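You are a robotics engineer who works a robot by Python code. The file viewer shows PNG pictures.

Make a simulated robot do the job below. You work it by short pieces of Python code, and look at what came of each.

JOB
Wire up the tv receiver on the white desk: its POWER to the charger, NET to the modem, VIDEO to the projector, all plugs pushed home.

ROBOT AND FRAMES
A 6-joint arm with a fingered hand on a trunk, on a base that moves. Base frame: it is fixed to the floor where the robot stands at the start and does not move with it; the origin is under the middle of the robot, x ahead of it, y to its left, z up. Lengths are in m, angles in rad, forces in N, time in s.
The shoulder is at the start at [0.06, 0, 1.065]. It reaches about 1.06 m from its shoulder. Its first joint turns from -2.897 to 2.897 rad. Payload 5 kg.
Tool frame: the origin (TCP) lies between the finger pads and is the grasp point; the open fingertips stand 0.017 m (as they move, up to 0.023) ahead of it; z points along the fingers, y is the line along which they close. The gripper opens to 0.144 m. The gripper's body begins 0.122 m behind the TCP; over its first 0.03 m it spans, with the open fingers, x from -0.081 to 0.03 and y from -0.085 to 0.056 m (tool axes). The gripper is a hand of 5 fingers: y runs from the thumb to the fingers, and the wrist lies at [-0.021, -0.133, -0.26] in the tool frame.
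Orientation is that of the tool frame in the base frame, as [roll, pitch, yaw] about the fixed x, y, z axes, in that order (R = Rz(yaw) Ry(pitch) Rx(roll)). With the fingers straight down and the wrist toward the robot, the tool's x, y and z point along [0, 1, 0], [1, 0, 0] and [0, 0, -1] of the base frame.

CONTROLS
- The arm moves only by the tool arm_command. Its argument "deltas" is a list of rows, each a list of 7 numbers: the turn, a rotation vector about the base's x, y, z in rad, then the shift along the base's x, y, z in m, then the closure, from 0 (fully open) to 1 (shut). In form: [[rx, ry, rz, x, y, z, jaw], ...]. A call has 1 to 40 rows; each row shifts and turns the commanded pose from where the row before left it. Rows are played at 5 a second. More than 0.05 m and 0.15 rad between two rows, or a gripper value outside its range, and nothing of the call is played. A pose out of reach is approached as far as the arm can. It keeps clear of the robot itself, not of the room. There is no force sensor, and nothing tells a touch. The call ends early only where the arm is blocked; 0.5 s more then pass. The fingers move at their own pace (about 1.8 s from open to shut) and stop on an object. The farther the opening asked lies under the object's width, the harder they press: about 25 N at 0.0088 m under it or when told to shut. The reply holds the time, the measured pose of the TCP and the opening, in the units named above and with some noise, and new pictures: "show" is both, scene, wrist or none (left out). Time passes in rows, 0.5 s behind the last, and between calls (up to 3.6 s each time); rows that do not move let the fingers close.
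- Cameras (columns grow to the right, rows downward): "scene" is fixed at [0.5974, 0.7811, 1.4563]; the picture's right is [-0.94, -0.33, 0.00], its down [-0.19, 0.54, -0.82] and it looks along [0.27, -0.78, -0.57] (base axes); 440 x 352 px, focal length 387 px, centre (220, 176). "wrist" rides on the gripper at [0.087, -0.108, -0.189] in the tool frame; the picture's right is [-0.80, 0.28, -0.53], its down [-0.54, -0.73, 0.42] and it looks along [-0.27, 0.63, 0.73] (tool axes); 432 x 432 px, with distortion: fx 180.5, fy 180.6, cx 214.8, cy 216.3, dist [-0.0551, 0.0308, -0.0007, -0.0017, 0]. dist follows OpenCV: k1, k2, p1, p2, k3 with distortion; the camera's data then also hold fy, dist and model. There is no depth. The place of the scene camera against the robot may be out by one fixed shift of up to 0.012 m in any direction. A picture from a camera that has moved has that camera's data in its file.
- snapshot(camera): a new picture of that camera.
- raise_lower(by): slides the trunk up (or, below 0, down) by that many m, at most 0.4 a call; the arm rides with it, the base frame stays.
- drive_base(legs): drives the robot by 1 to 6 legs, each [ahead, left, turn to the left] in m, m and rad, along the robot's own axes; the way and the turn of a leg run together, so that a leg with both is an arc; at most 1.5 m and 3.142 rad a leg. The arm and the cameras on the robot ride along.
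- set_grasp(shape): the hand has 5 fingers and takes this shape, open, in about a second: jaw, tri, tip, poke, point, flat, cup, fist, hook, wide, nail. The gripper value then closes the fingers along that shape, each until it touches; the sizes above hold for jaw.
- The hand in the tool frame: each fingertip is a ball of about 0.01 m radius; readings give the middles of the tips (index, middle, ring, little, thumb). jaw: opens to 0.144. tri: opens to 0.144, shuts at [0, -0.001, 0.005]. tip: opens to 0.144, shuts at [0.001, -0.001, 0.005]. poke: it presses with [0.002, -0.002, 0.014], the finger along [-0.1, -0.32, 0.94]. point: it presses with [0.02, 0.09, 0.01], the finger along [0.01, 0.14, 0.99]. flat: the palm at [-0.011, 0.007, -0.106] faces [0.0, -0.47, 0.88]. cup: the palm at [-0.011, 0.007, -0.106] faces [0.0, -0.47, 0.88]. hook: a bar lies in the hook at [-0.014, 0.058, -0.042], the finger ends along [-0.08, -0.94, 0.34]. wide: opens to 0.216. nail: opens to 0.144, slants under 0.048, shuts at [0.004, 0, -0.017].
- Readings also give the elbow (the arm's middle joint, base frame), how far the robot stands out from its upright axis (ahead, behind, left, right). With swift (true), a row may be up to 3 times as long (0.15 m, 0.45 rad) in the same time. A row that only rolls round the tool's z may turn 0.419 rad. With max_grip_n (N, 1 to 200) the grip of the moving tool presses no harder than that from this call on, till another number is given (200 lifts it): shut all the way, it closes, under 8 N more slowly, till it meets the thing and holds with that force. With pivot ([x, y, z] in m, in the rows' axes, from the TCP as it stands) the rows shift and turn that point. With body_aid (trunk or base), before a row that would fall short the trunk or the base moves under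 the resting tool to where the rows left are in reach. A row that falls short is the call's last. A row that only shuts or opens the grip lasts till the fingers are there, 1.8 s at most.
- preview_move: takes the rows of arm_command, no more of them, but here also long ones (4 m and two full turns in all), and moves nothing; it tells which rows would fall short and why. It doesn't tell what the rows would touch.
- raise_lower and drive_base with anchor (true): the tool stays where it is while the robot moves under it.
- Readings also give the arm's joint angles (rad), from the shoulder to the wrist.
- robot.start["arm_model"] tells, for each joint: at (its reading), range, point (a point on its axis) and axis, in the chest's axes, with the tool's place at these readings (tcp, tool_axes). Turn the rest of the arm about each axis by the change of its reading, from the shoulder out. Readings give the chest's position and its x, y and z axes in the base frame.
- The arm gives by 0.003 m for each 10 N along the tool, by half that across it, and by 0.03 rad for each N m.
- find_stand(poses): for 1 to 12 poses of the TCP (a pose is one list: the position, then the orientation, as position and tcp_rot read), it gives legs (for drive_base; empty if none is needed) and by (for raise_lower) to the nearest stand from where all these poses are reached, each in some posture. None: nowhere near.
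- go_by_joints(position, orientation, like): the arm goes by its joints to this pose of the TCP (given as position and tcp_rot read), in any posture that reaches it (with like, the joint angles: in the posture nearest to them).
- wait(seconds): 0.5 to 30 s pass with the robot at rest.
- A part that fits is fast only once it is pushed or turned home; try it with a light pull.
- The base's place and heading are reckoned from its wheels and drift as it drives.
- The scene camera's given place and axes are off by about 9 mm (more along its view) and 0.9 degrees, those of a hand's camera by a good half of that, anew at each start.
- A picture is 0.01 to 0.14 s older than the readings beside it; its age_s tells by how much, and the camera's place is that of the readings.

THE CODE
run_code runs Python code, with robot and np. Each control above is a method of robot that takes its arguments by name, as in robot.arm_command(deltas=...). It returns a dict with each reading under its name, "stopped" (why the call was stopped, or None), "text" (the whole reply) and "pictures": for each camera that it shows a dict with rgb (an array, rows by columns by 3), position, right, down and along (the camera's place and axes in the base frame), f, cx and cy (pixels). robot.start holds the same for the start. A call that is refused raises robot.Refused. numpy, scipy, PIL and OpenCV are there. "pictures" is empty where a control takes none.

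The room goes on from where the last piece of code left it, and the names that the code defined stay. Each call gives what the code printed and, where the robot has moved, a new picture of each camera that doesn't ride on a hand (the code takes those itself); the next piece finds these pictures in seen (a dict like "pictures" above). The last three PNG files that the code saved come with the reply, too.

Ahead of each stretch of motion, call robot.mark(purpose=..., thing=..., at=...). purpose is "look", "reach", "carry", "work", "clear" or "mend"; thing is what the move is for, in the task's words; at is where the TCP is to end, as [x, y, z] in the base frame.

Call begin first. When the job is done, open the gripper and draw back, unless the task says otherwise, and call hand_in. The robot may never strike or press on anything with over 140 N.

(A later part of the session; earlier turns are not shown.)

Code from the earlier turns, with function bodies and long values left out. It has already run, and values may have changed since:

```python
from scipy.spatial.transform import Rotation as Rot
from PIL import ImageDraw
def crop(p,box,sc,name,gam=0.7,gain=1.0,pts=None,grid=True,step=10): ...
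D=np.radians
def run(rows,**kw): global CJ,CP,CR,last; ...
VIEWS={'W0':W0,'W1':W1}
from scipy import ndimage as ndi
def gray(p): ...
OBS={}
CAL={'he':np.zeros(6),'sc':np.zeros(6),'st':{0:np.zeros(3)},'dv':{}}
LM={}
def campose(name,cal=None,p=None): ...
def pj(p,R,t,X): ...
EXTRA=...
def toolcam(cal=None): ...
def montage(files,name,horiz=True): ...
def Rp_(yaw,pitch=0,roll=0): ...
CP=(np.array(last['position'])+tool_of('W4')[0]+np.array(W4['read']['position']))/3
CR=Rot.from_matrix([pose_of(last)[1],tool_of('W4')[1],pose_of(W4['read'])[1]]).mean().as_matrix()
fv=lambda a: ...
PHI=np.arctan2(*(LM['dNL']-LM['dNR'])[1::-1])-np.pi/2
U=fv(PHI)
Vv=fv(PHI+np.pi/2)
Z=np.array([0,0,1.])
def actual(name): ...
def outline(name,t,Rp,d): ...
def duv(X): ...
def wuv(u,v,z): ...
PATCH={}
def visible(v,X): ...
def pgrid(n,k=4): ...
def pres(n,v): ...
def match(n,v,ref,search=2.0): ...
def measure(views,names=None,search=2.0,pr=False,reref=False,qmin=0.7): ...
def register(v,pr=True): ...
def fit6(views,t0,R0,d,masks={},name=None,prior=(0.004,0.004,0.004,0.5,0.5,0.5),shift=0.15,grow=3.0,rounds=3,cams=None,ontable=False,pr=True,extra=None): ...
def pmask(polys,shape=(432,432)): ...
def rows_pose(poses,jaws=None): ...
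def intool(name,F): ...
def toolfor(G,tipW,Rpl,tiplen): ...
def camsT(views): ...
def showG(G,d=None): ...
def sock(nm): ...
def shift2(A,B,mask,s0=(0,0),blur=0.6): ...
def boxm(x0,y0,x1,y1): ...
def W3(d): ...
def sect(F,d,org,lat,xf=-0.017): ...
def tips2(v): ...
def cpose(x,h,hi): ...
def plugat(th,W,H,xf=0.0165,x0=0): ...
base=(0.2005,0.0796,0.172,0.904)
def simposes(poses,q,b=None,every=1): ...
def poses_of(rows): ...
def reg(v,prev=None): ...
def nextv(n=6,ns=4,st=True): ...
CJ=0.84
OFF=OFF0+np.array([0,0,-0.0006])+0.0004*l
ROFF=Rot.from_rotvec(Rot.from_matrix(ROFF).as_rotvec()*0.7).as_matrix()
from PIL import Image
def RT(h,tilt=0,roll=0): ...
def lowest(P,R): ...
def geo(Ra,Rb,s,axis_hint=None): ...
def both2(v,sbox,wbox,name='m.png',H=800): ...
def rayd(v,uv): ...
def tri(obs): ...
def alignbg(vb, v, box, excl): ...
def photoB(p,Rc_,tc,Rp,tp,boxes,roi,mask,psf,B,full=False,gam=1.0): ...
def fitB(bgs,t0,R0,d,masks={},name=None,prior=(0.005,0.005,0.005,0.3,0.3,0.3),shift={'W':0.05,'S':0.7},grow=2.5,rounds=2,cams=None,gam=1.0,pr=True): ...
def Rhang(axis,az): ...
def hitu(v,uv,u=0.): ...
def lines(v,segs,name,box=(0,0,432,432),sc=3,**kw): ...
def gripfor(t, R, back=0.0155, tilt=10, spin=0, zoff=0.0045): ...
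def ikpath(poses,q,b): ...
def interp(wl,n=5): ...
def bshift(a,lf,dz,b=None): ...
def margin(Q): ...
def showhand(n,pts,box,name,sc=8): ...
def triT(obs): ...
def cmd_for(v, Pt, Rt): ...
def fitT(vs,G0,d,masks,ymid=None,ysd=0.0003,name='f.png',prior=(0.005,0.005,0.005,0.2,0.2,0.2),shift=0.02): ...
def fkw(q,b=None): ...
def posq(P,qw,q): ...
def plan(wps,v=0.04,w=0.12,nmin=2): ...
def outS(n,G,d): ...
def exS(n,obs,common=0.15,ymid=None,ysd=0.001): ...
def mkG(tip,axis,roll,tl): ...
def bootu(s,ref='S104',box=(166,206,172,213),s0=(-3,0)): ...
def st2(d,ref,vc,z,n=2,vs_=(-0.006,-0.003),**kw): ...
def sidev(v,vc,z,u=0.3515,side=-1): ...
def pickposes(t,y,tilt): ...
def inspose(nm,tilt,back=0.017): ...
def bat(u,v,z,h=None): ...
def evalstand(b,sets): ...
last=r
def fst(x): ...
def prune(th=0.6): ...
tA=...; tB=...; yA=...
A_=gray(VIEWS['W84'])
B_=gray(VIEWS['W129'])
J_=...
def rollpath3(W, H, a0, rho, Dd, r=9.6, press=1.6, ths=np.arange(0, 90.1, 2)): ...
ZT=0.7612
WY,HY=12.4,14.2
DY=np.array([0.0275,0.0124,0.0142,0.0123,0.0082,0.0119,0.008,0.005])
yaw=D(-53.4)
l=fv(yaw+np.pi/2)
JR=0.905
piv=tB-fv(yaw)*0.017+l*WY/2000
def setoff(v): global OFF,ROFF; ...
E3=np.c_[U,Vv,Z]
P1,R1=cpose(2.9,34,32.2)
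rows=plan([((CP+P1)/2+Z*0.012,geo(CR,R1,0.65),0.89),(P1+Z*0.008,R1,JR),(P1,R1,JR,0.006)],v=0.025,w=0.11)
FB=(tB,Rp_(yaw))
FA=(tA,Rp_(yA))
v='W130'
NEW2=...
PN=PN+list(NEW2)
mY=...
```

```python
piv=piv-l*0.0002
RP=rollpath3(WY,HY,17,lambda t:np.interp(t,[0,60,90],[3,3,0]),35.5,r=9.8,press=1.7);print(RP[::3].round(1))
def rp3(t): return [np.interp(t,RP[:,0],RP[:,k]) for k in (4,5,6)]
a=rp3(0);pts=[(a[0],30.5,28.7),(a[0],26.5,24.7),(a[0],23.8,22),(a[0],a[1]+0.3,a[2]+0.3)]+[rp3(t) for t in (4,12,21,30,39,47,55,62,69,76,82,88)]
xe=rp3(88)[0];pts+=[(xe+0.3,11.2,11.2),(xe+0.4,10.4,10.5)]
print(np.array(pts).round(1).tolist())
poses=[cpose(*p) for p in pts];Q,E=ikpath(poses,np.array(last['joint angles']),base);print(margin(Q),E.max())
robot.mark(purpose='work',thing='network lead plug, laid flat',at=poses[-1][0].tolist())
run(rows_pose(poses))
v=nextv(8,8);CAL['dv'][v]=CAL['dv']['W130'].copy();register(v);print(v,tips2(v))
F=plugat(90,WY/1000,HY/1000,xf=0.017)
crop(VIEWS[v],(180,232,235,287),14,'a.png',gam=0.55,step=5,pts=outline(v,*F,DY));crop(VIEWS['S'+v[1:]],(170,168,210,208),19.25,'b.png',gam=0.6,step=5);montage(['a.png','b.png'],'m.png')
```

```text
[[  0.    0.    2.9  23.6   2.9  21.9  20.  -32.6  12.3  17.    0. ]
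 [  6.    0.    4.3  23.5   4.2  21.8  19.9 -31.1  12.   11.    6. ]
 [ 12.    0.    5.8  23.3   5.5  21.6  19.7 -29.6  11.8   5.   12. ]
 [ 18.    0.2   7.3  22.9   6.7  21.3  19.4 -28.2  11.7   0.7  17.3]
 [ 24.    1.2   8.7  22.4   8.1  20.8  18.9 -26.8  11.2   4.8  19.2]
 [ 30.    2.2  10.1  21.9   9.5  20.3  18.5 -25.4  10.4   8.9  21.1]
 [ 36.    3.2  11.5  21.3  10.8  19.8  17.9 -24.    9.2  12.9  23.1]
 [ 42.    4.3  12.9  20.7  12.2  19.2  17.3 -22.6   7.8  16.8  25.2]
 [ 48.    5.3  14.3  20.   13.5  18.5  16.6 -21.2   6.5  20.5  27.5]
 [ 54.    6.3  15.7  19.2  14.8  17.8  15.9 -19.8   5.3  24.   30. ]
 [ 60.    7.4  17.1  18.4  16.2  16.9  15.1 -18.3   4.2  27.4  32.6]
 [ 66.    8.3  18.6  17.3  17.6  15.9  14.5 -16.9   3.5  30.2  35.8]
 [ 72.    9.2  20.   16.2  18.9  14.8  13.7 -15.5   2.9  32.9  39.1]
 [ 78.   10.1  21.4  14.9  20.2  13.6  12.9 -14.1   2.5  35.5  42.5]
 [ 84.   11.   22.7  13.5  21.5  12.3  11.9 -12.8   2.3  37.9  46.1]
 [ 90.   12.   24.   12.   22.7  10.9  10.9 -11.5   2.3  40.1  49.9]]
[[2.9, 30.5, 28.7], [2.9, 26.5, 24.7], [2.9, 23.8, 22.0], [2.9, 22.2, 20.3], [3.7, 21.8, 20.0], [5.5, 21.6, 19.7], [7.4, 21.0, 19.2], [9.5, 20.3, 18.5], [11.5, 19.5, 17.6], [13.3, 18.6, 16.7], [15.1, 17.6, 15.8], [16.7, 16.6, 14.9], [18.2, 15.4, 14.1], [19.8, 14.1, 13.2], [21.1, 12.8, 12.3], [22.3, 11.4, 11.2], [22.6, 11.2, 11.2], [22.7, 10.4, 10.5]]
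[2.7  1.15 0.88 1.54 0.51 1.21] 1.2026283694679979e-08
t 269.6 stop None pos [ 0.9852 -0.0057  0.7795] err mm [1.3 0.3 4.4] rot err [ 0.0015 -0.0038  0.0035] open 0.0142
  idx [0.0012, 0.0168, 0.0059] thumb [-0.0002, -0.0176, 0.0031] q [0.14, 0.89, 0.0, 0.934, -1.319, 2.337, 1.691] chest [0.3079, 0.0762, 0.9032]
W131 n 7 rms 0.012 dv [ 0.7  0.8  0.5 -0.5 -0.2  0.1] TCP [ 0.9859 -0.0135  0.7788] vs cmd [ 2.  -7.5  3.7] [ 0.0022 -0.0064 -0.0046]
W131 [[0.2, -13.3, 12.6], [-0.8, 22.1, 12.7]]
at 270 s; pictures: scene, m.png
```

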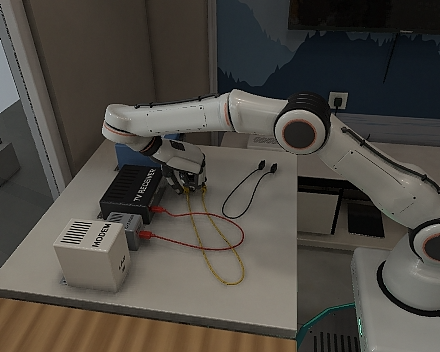

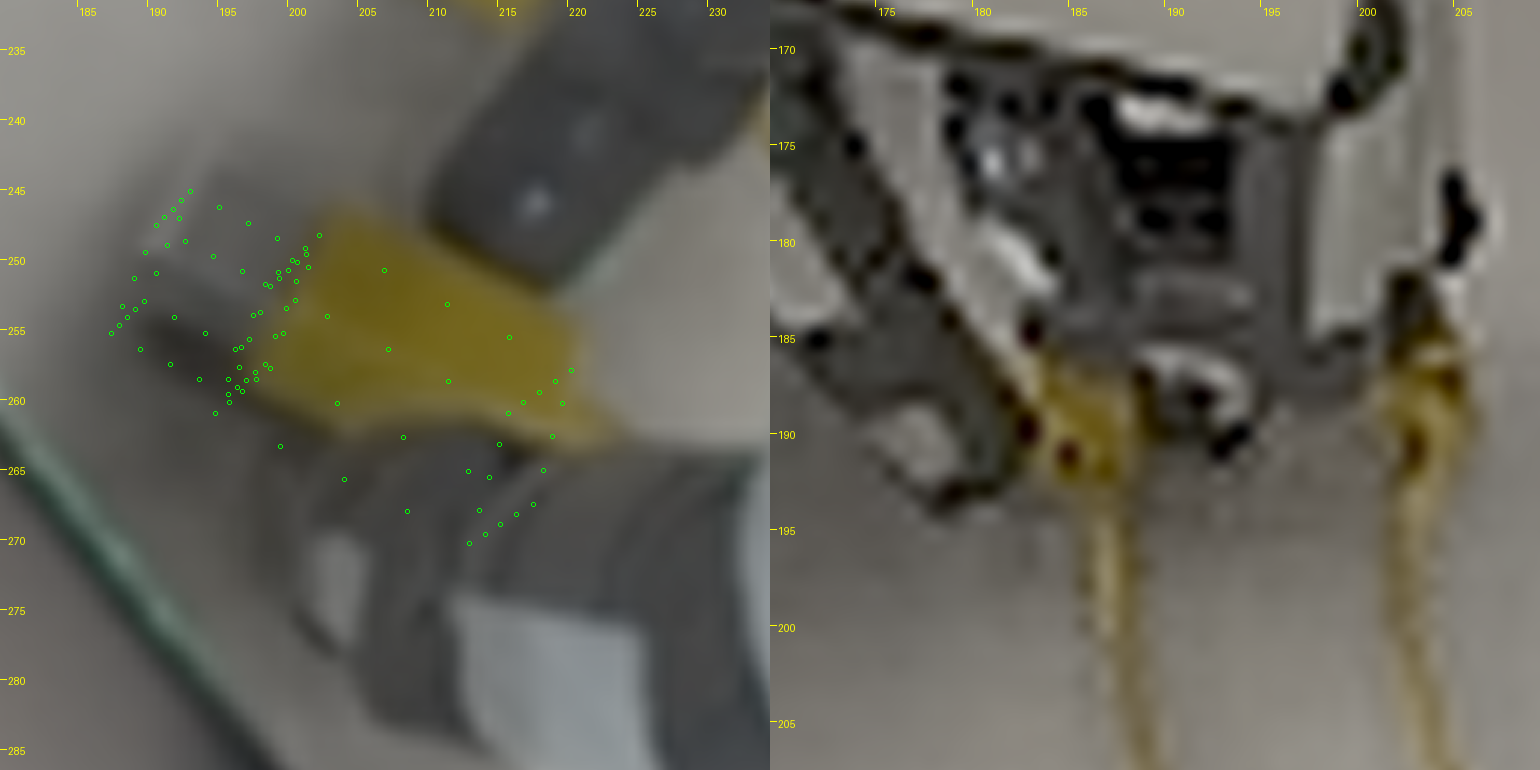

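```python
mY2=pmask([[(199.5,280),(199.5,270),(202,264.5),(207,260.5),(213,260),(217,261.5),(240,262.5),(240,300),(199,300)],[(208,245),(211,237),(216,228),(240,228),(240,245),(222,252.5),(218,253.5),(213,251.5),(209,249.5)]])
zt=ZT
for th in (90,70,45,10):
    t,R,c=fit6([v],*plugat(th,WY/1000,HY/1000,xf=0.017,x0=-0.003 if th>40 else 0.008),DY,masks={v:mY2},shift=0.02,prior=(0.003,0.004,0.004,0.3,0.05,0.1),ontable=True,name='f%d.png'%th)
    print('   ',sect((t,R),DY,piv,l).tolist(),'ahead',round((t-piv)@fv(yaw)*1000,1))
montage(['f90.png','f70.png'],'a.png');montage(['f45.png','f10.png'],'b.png')
```

```text
front [ 0.9957 -0.029   0.7674] roll -90.2 pitch-up 0.1 yaw -54.0 shifts [[0.0, 0.0]] cost 82.1 sd mm [0.26 0.38 0.31] deg [2.7 1.3 2. ]
    [[-4.2, 12.4], [-4.3, -0.0], [9.9, -0.1], [10.0, 12.3]] ahead 17.0
front [ 0.9968 -0.0289  0.7702] roll -55.1 pitch-up -0.0 yaw -54.9 shifts [[-0.0, 0.0]] cost 88.7 sd mm [0.18 0.31 0.43] deg [2.5 1.4 1. ]
    [[-5.3, 10.1], [1.8, -0.1], [13.5, 8.0], [6.4, 18.2]] ahead 17.5
front [ 0.9982 -0.0299  0.7727] roll -33.5 pitch-up 4.7 yaw -48.4 shifts [[-0.0, 0.0]] cost 89.5 sd mm [0.42 0.24 0.54] deg [1.9 1.8 0.9]
    [[-6.3, 7.6], [4.0, 0.8], [11.8, 12.6], [1.4, 19.4]] ahead 19.1
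front [ 0.9973 -0.0287  0.769 ] roll -6.3 pitch-up 0.3 yaw -52.1 shifts [[0.0, 0.0]] cost 86.6 sd mm [0.36 0.31 0.54] deg [2.  1.7 1.1]
    [[-3.2, 1.4], [9.1, -0.0], [10.7, 14.1], [-1.7, 15.5]] ahead 17.6
at 270 s; pictures: a.png, b.png
```

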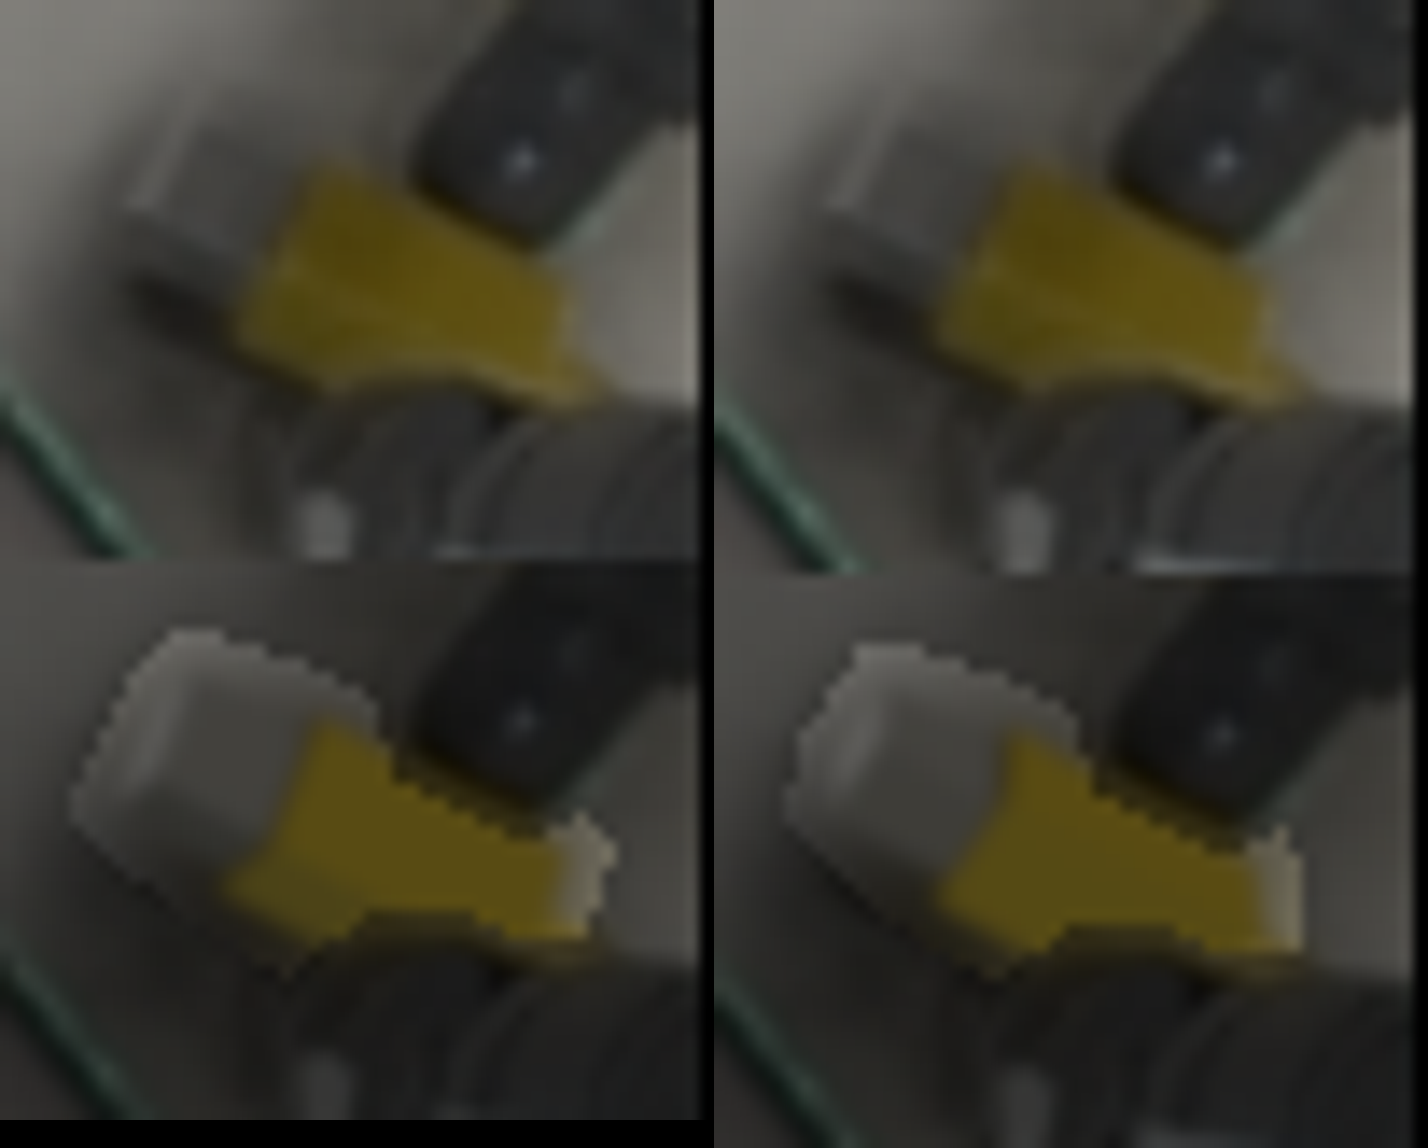

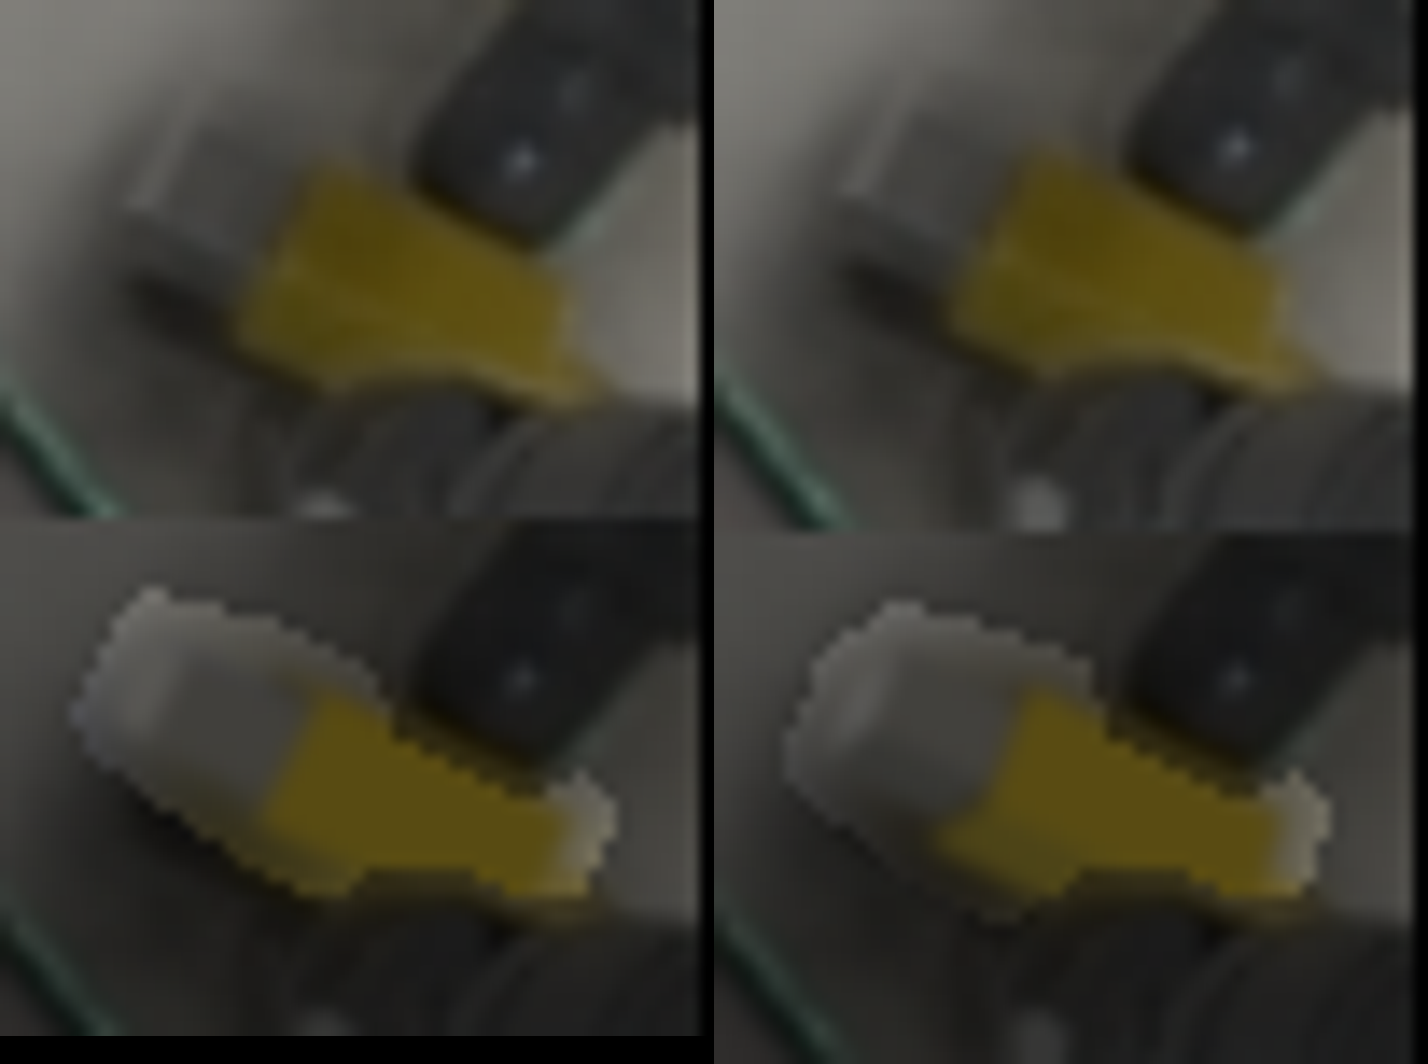

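```python
robot.mark(purpose='reach',thing='network lead plug for NET',at=CP.tolist())
run([[0,0,0,*(Z*0.0012-l*0.0006),JR],[0,0,0,0,0,0,1.0]],max_grip_n=8)
v=nextv(8,8);CAL['dv'][v]=CAL['dv']['W131'].copy();reg(v);print(v,tips2(v))
F=plugat(90,WY/1000,HY/1000,xf=0.017,x0=-0.003)
crop(VIEWS[v],(180,232,235,287),14,'a.png',gam=0.55,step=5,pts=outline(v,*F,DY));crop(VIEWS['S'+v[1:]],(170,168,210,208),19.25,'b.png',gam=0.6,step=5);montage(['a.png','b.png'],'m.png')
```

```text
t 270.7 stop None pos [ 0.9854 -0.0056  0.7794] err mm [2.  0.7 3.1] rot err [ 0.0031 -0.0026  0.0035] open 0.0115
  idx [0.0018, 0.0149, 0.0053] thumb [0.0002, -0.0167, 0.0046] q [0.14, 0.892, 0.0, 0.932, -1.319, 2.339, 1.688] chest [0.308, 0.0762, 0.9032]
W132 n 7 rms 0.016 TCP-cmd (u,v,z) [ 1.27 -7.51  2.43] rot [ 1.5 -6.2 -4.2]
W132 [[0.3, -13.1, 12.5], [-0.7, 22.3, 12.6]]
at 271 s; pictures: scene, m.png
```

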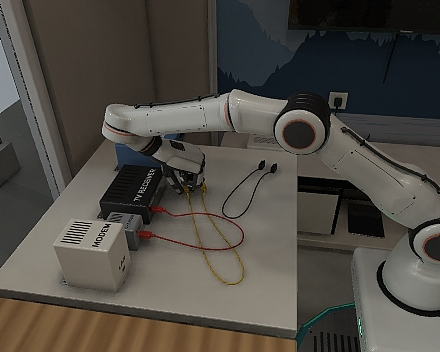

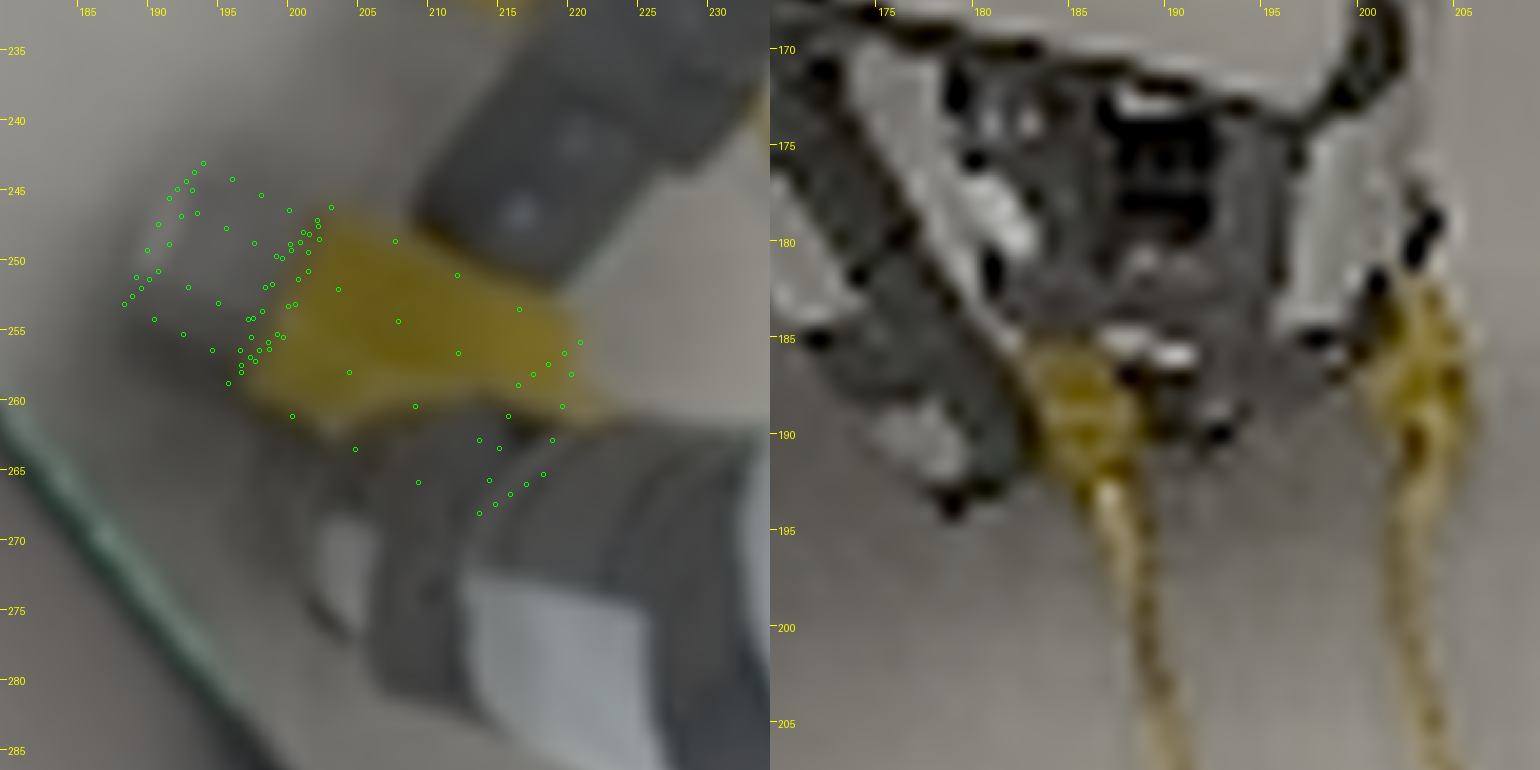

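```python
mY3=pmask([[(199.5,280),(199.5,269),(202,263.5),(207,259.5),(213,258),(217,259.5),(240,260.5),(240,300),(199,300)],[(207.5,245),(211,237),(216,228),(240,228),(240,245),(222,252.5),(218,253.5),(213,251.5),(208.5,249.5)]])
t,R,c=fit6([v],*F,DY,masks={v:mY3},shift=0.02,prior=(0.003,0.004,0.004,0.1,0.03,0.1),ontable=True,name='f.png');GY0=intool(v,(t,R));showG(GY0);print(sect((t,R),DY,piv,l).tolist())
TL=0.0123;RPL=Rp_(PHI,0,D(-90))
Pm,Rm_t=toolfor(GY0,sock('net')-U*0.035-Vv*0.004+Z*0.012,Rp_(PHI+D(12),0,D(-90+14)),TL)
Pc,Rc_=Pm-W3([0.001,-0.0082,0.001]),Rot.from_rotvec([-0.001,0,0.007]).as_matrix()@Rm_t
rows=plan([(CP+Z*0.02,CR,1.0,0.007),(CP+Z*0.04+(Pc-CP)*0.3-U*0.004,geo(CR,Rc_,0.35),1.0),(Pc,Rc_,1.0)],v=0.02,w=0.12);print(len(rows),duv(Pm));simposes(poses_of(rows),np.array(last['joint angles']),every=4)
robot.mark(purpose='carry',thing='network lead plug to NET',at=Pc.tolist())
run(rows,max_grip_n=8)
v=nextv(10,16);print(v);CAL['dv'][v]=np.zeros(6);register(v);both2(v,(155,170,205,220),(175,225,240,285),H=700)
```

```text
front [ 0.9968 -0.0288  0.7676] roll -91.6 pitch-up -0.1 yaw -52.9 shifts [[-0.0, -0.0]] cost 59.9 sd mm [0.21 0.5  0.36] deg [2.8 0.9 1.7]
G front mm [17.68  0.1  12.77] axis [ 0.996 -0.006  0.092] wide [-0.005 -1.    -0.013]
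[[-3.4, 12.8], [-3.7, 0.4], [10.5, 0.0], [10.8, 12.4]]
16 [0.31309708 0.31844024 0.81659973]
   [0.314 0.278 0.779] [ 0.14  0.9   0.    0.92 -1.33  2.36  1.67] 0.0
   [0.312 0.28  0.809] [ 0.13  0.82  0.    0.97 -1.33  2.32  1.61] 0.0
   [0.309 0.297 0.828] [ 0.11  0.54  0.    1.34 -1.09  1.78  1.54] 0.0
   [0.31  0.314 0.824] [ 0.14  0.38  0.    1.57 -0.9   1.37  1.34] 0.0
   [0.312 0.327 0.816] [ 0.17  0.32  0.    1.67 -0.74  1.13  1.13] 0.0
t 274.4 stop None pos [0.9748 0.0415 0.8189] err mm [ 1.9 -0.1  3.3] rot err [-0.0025 -0.0004 -0.0051] open 0.0099
  idx [0.0017, 0.0163, 0.0056] thumb [0.0019, -0.0161, 0.0041] q [0.175, 0.318, 0.0, 1.663, -0.745, 1.136, 1.131] chest [0.3076, 0.0761, 0.9032]
W133
W133 n 17 rms 0.03 dv [0.3 0.3 0.3 0.1 0.5 0.2] TCP [0.9768 0.0348 0.8184] vs cmd [ 3.9 -6.8  2.8] [-0.0015 -0.0001 -0.0129]
at 274 s; pictures: scene, f.png, m.png
```

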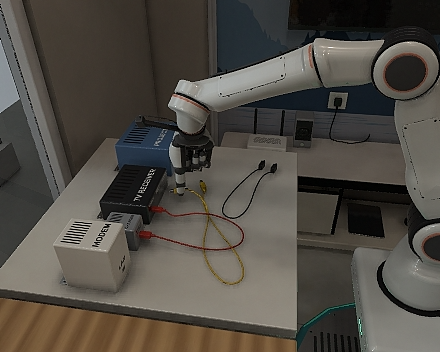

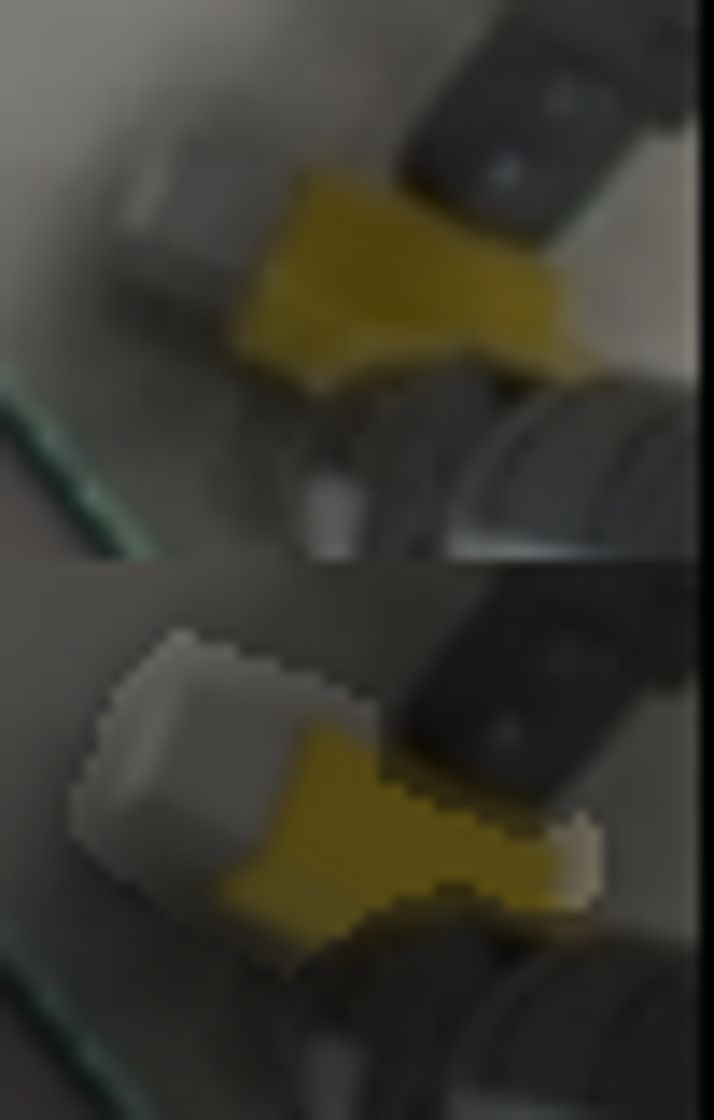

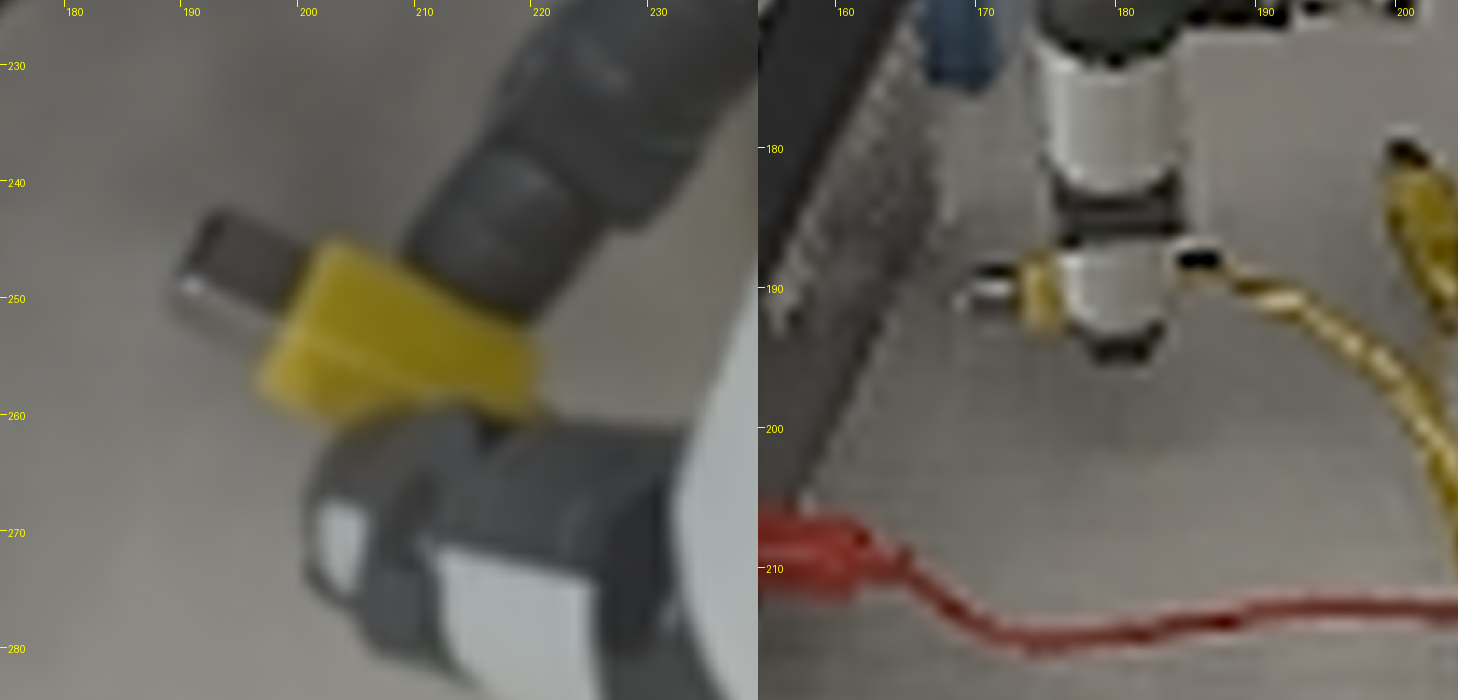

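```python
mY4=pmask([[(199,280),(199,269),(201.5,263),(206,259),(213,257.5),(217,258.5),(240,259.5),(240,300),(199,300)],[(207.5,245),(211,237),(216,228),(240,228),(240,245),(222,252.5),(218,253),(213,251),(208.5,248.5)]])
mS4=pmask([[(175.6,170),(175.6,191),(177.5,196),(184.5,196),(184.5,170)]],(352,440))
Gw=fitT(['W133'],GY0,DY,{'W133':mY4},None,name='a.png')
Gs=fitT(['W133','S133'],Gw,DY,{'W133':mY4,'S133':mS4},None,name='b.png',shift=0.1);montage(['a.png','b.png'],'m.png')
for g in (GY0,Gw,Gs): print('tip',((g[0]+g[1][:,0]*TL)*1000).round(2))
I=np.array(VIEWS['S133']['rgb'],float);print('    ',np.arange(167,190))
for y in range(184,196): print(y,np.round(I[y,167:190,0]-I[y,167:190,2]).astype(int))
for y in range(184,196): print(y,np.round(I[y,167:190,1]).astype(int))
Rs,ts=camsT(['S133'])['S133']
for g in (Gw,Gs): print(pj(VIEWS['S133'],Rs,ts,np.array([g[0]+g[1][:,0]*x for x in (0.0123,0.006,0,-0.0275,-0.0315,-0.0355)])).round(2).tolist())
crop(VIEWS['S133'],(163,180,195,200),30,'c.png',gam=0.6,step=5,pts=outS(133,Gs,DY))
```

```text
G front mm [17.53  1.68 13.08] axis [0.984 0.057 0.167] wide [ 0.104 -0.95  -0.293]
   axis at pinch [ 0.    0.67 10.1 ] cost 219.5
G front mm [17.32  1.82 13.27] axis [0.974 0.036 0.224] wide [ 0.104 -0.948 -0.3  ]
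   axis at pinch [0.   1.18 9.29] cost 292.5
tip [29.92  0.02 13.89]
tip [29.64  2.37 15.13]
tip [29.3   2.26 16.02]
     [167 168 169 170 171 172 173 174 175 176 177 178 179 180 181 182 183 184 185 186 187 188 189]
184 [ 5  6  7  7  7  8  8  8  7  5  4  4  5  5  5  4  4  5  7  9 10 10 10]
185 [ 5  6  7  7  7  8  8  8  7  5  4  3  4  4  4  4  4  5  7  9 10 10 10]
186 [ 5  6  7  7  7  7  9 10 11  7  4  3  4  5  5  5  6  6  8  9  9  9  9]
187 [ 5  6  7  6  6  7 12 19 21 13  6  4  6  7  8  8  9 10 11 11 12 13 12]
188 [ 6  6  6  4  3  7 20 37 39 24  9  6  7  9 10 11 12 15  0  0  0 24 22]
189 [ 6  6  5  3  1  6 28 54 56 33 13  6  8 10 11 12 14 20 26 29 30 32 32]
190 [ 6  6  5  4  3  8 30 60 64 40 15  7  8 10 11 12 14 18 23 24 23 25 30]
191 [ 6  6  6  6  6 10 29 57 65 43 18  8  8 10 11 11 12 14 14 13 12 14 20]
192 [ 6  6  7  7  7 10 23 46 56 41 18  8  8  9 10 10 10 10 10  9  9  9 12]
193 [ 7  6  7  7  7  9 16 29 37 29 15  7  6  7  7  8  8  9  9  9  9  9  9]
194 [ 7  7  7  7  7  7 10 15 18 15 10  6  5  5  5  6  7  8  9  9  9  9  9]
195 [7 7 7 7 7 7 7 9 9 9 8 6 5 5 5 6 8 9 9 9 9 9 9]
184 [38 79 71 68 65 69 68 69 84 19 19 16 13 12 17 21 26 21 65 95 86 83 83]
185 [38 79 57 59 59 63 63 67 80 47 25 29 30 30 28 28 28 22 51 94 79 72 78]
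186 [50 46 48 61 60 62 66 68 73 46 18 20 19 17 16 15 13  6 39 81 79 74 77]
187 [ 49  48  51  55  56  59  62  64  64  34  11  53  51  66  70  75  68  90 130  94  91  78  77]
188 [ 34  44  51  57  62  67  62  57  59 107 156 117 106  97  86  82  68  85   0   0   0  80  77]
189 [ 42  47  44  31   9   6  33 105  86  90 135 100  94  89  83  80  75  86  49  56  45  58  91]
190 [ 44  44  44  72 107 119  53  99  68  86 137 107  97  89  81  78  73  73  60  72  80  68  27]
191 [ 47  41  83  33  33  35  28  90  73  62 145 107  98  88  82  79  74  57  74  71  72  72  76]
192 [ 51  49  58  40  36  39  40  90  79  68  94 126  98  91  85  88  78  64  67  69  69  69  67]
193 [53 51 59 54 64 60 56 67 62 56 29 52 82 82 71 50 14 71 68 69 69 68 68]
194 [55 54 62 58 56 55 53 49 51 49 54 32 22 14 15 12 36 74 68 69 68 69 67]
195 [57 55 64 62 59 58 56 53 56 53 57 46 12 18 18 11 65 65 65 66 67 68 69]
[[170.06, 191.09], [172.34, 190.91], [174.52, 190.74], [184.51, 189.96], [185.97, 189.84], [187.43, 189.73]]
[[170.17, 191.41], [172.44, 191.09], [174.6, 190.79], [184.52, 189.39], [185.96, 189.19], [187.41, 188.98]]
at 274 s; pictures: m.png, c.png
```

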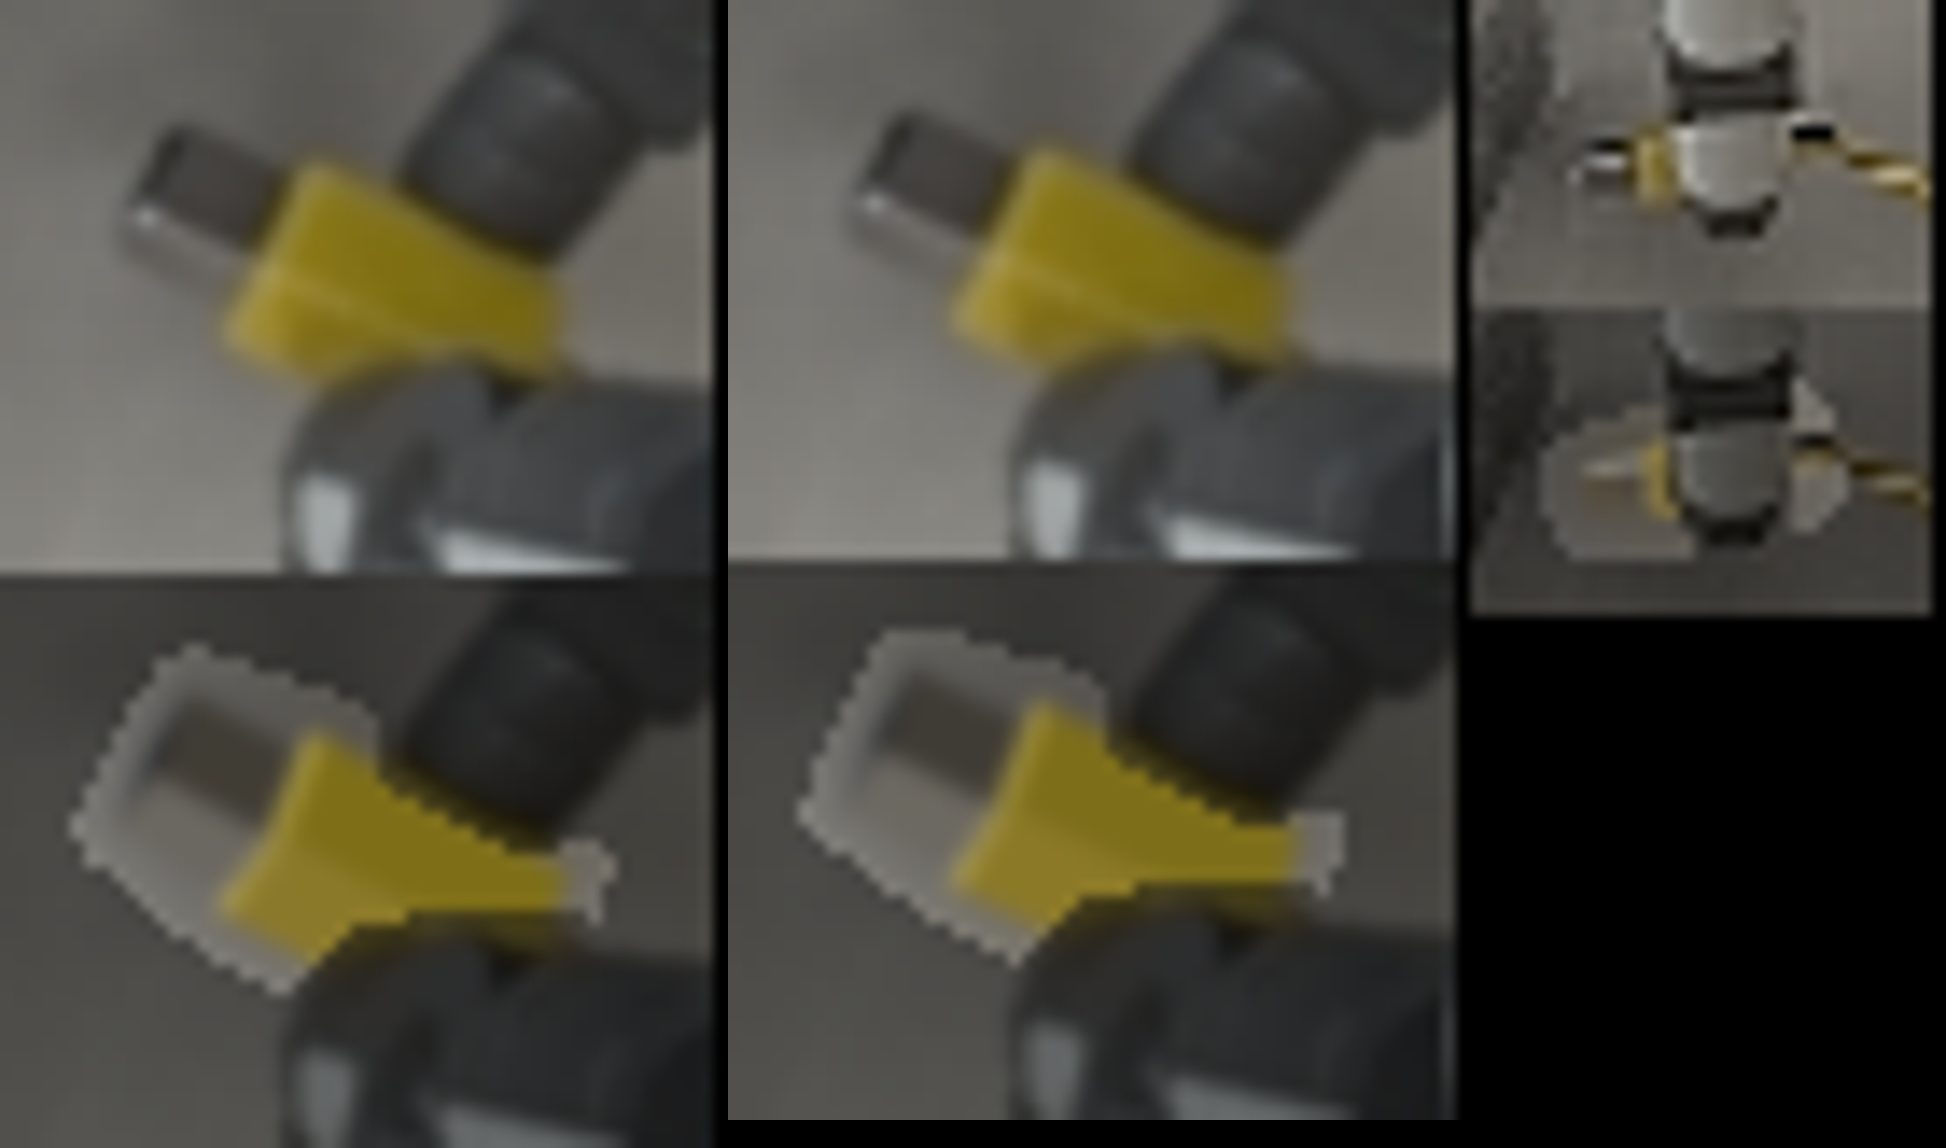

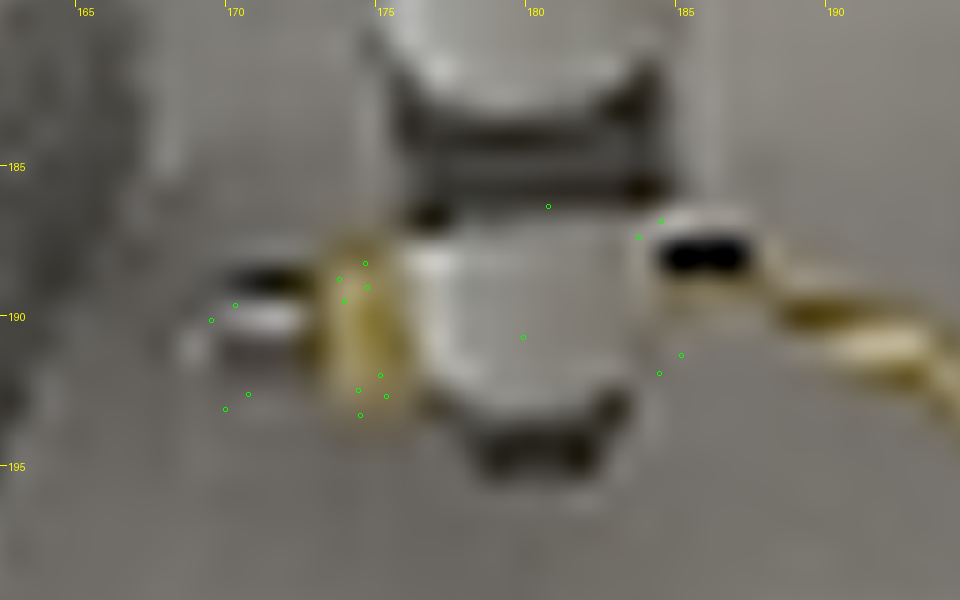

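```python
def prof(v,G,x0,x1,cam=None,span=9):
    R,t=cam or toolcam();xs=np.linspace(x0,x1,9);c=pj(VIEWS[v],R,t,np.array([G[0]+G[1][:,0]*x for x in xs]));a=c[-1]-c[0];a/=np.linalg.norm(a);n=np.array([a[1],-a[0]]);n*=np.sign(n[1])
    s=np.arange(-span,span+.01,0.25);P=c[:,None]+s[None,:,None]*n;I=np.array(VIEWS[v]['rgb'],float)
    return s,np.stack([ndi.map_coordinates(I[...,k],[P[...,1],P[...,0]],order=3).mean(0) for k in range(3)],1),c[4],n
def marks(v,G,d,x,k,c,n,cam=None):
    R,t=cam or toolcam();w,h=(d[1],d[2]) if k==0 else (d[4],d[5])
    return np.sort((pj(VIEWS[v],R,t,np.array([G[0]+G[1]@np.array([x,a*w/2,b*h/2]) for a in (-1,1) for b in (-1,1)]))-c)@n).round(2)
def plots(curves,name,W=1300,H=330):
    im=Image.new('RGB',(W,H*len(curves)),(255,255,255));dr=ImageDraw.Draw(im)
    for j,(s,Y,mk,ti) in enumerate(curves):
        X=(s-s[0])/(s[-1]-s[0])*(W-40)+20;hi=Y.max()*1.05
        for a in range(int(s[0]),int(s[-1])+1): x=(a-s[0])/(s[-1]-s[0])*(W-40)+20;dr.line([x,j*H,x,j*H+H],fill=(225,225,225));dr.text((x+2,j*H+H-12),str(a),fill=(0,0,0))
        for k,col in enumerate([(255,0,0),(0,160,0),(0,0,255)]): dr.line(list(zip(X,j*H+H-14-Y[:,k]/hi*(H-20))),fill=col,width=2)
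        for a in mk: x=(a-s[0])/(s[-1]-s[0])*(W-40)+20;dr.line([x,j*H,x,j*H+H],fill=(0,0,0))
        dr.text((25,j*H+4),ti,fill=(0,0,0))
    im.save(name)
cv=[]
for vv,g in (('W133',Gs),):
    for x0,x1,k in ((-0.0065,-0.003,0),(0.003,0.008,1)):
        s,Y,c,n=prof(vv,g,x0,x1);mk=marks(vv,g,DY,(x0+x1)/2,k,c,n);print(mk);cv.append((s,Y,mk,vv+' part %d'%k))
s,Y,c,n=prof('W132',GY0,-0.0065,-0.003);mk=marks('W132',GY0,DY,-0.005,0,c,n);print(mk);cv.append((s,Y,mk,'W132 body'))
GB=intool('W130',FB);s,Y,c,n=prof('W130',GB,-0.0065,-0.003);mk=marks('W130',GB,DY,-0.005,0,c,n);print(mk);cv.append((s,Y,mk,'W130 standing body'))
plots(cv,'p.png')
```

```text
[-7.26 -0.39  0.42  7.41]
[-5.5  -0.93  0.98  5.62]
[-7.22 -2.53  2.73  7.19]
[-6.53 -2.13  2.3   6.43]
at 274 s; pictures: p.png
```

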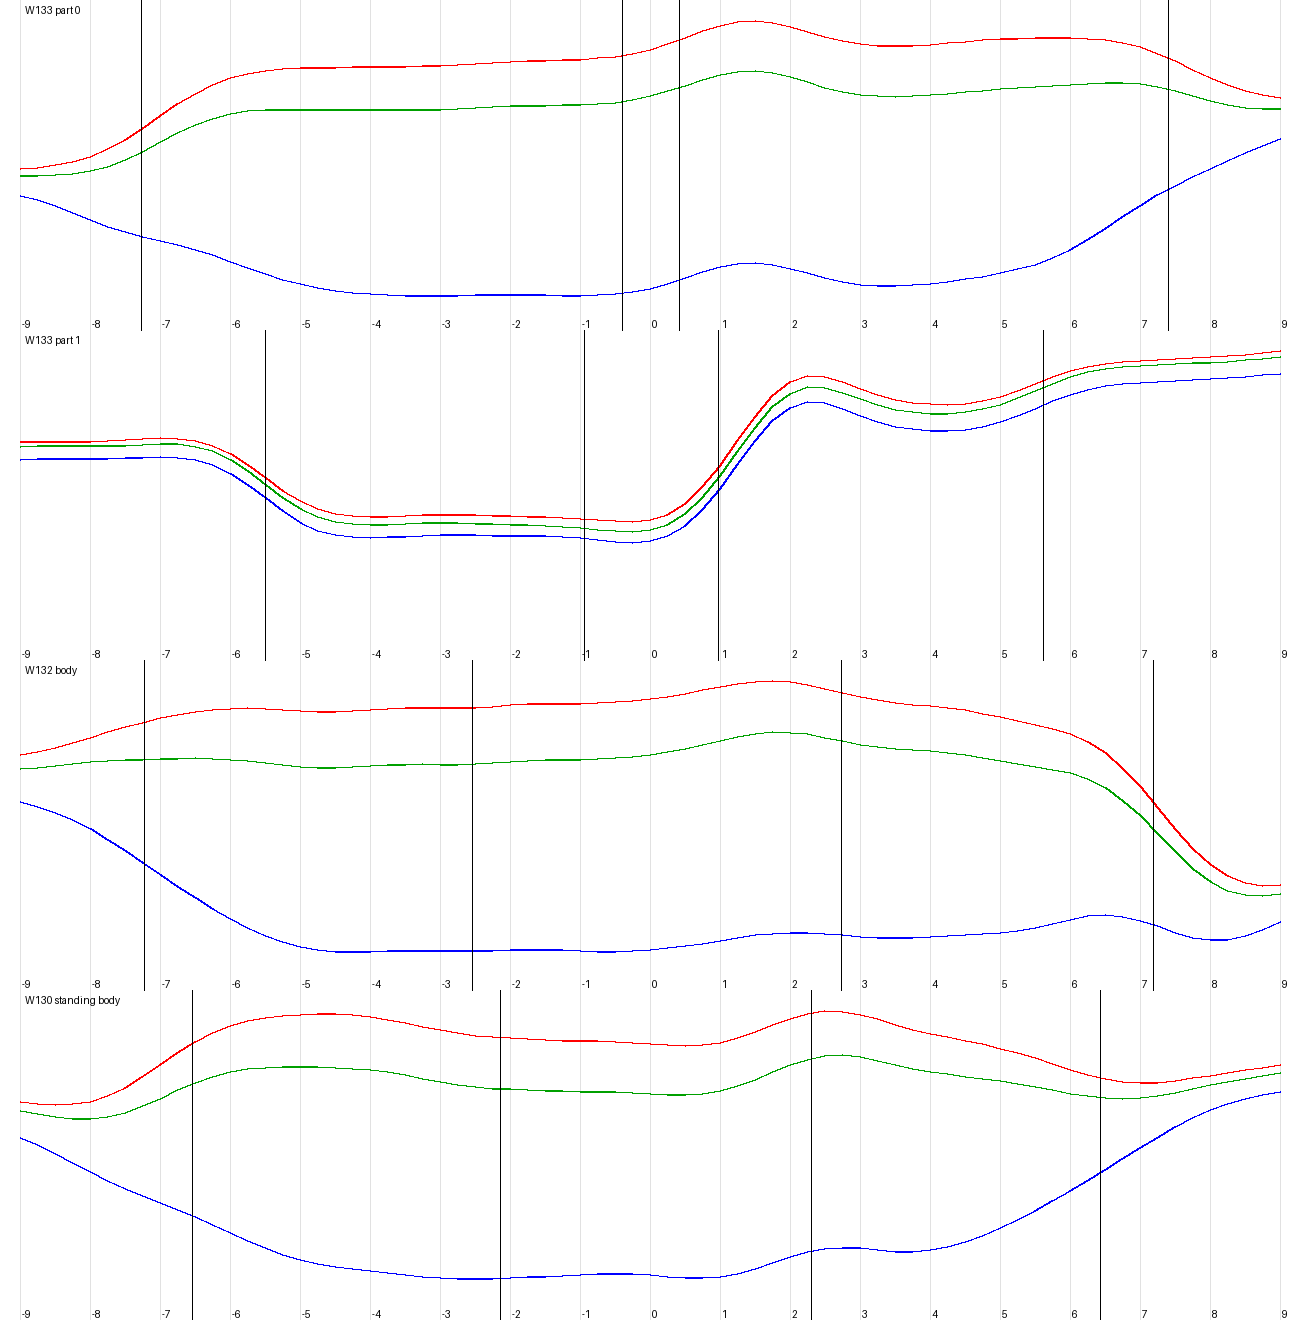

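```python
def rollof(R): return np.degrees(np.arctan2(-R[2,2]*R[0,0]+R[0,2]*R[2,0],-R[1,2]))
def fitX(vw,G0,d,m,obs,roll,rsd=1.5,ymid=None,name='a.png'):
    e1=exS(int(vw[1:]),obs,ymid=ymid);ex=lambda t,R:e1(t,R)+[(rollof(R)-roll)/rsd*2.5]
    o=fit6([vw],*G0,d,masks={vw:m},cams=camsT([vw]),shift=0.02,prior=(0.005,0.005,0.005,0.2,0.2,0.2),pr=False,extra=ex,name=name);showG(o)
    s='S'+vw[1:];Rs,ts=camsT([s])[s];p=pj(VIEWS[s],Rs,ts,np.array([o[0]+o[1][:,0]*a[0] for a in obs]))
    print('   cost',round(o[2],1),'roll %.1f'%rollof(o[1]),'pinch',((o[0]-o[1][:,0]*o[0][0]/o[1][0,0])*1000).round(2),'tip',((o[0]+o[1][:,0]*d[3])*1000).round(2),'res',[round(float(p[i,a[1]]-a[2]),2) for i,a in enumerate(obs)]);return o[:2]
obs=[(0.0085,1,190.65,0.12),(-0.0015,1,190.33,0.12),(-0.0315,1,188.9,0.25),(0,0,173.7,0.4),(0.0123,0,169.6,0.4),(-0.0355,0,187.5,0.4)]
Gx=fitX('W133',Gs,DY,mY4,obs,12.5,rsd=0.7)
Gx2=fitX('W133',Gs,DY,mY4,[(a,b,c,d/2) for a,b,c,d in obs],12.5,rsd=0.7)
```

```text
G front mm [18.04  1.21 11.53] axis [0.981 0.048 0.188] wide [ 0.088 -0.974 -0.209]
   cost 248.4 roll 12.8 pinch [0.   0.32 8.08] tip [30.11  1.8  13.84] res [-0.05, -0.1, 0.22, 0.63, 0.28, -0.27]
G front mm [18.1   1.14 11.46] axis [0.98  0.037 0.194] wide [ 0.079 -0.974 -0.212]
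   cost 282.6 roll 12.9 pinch [0.   0.46 7.87] tip [30.16  1.6  13.85] res [-0.03, -0.12, 0.09, 0.61, 0.25, -0.3]
at 274 s; pictures: a.png
```

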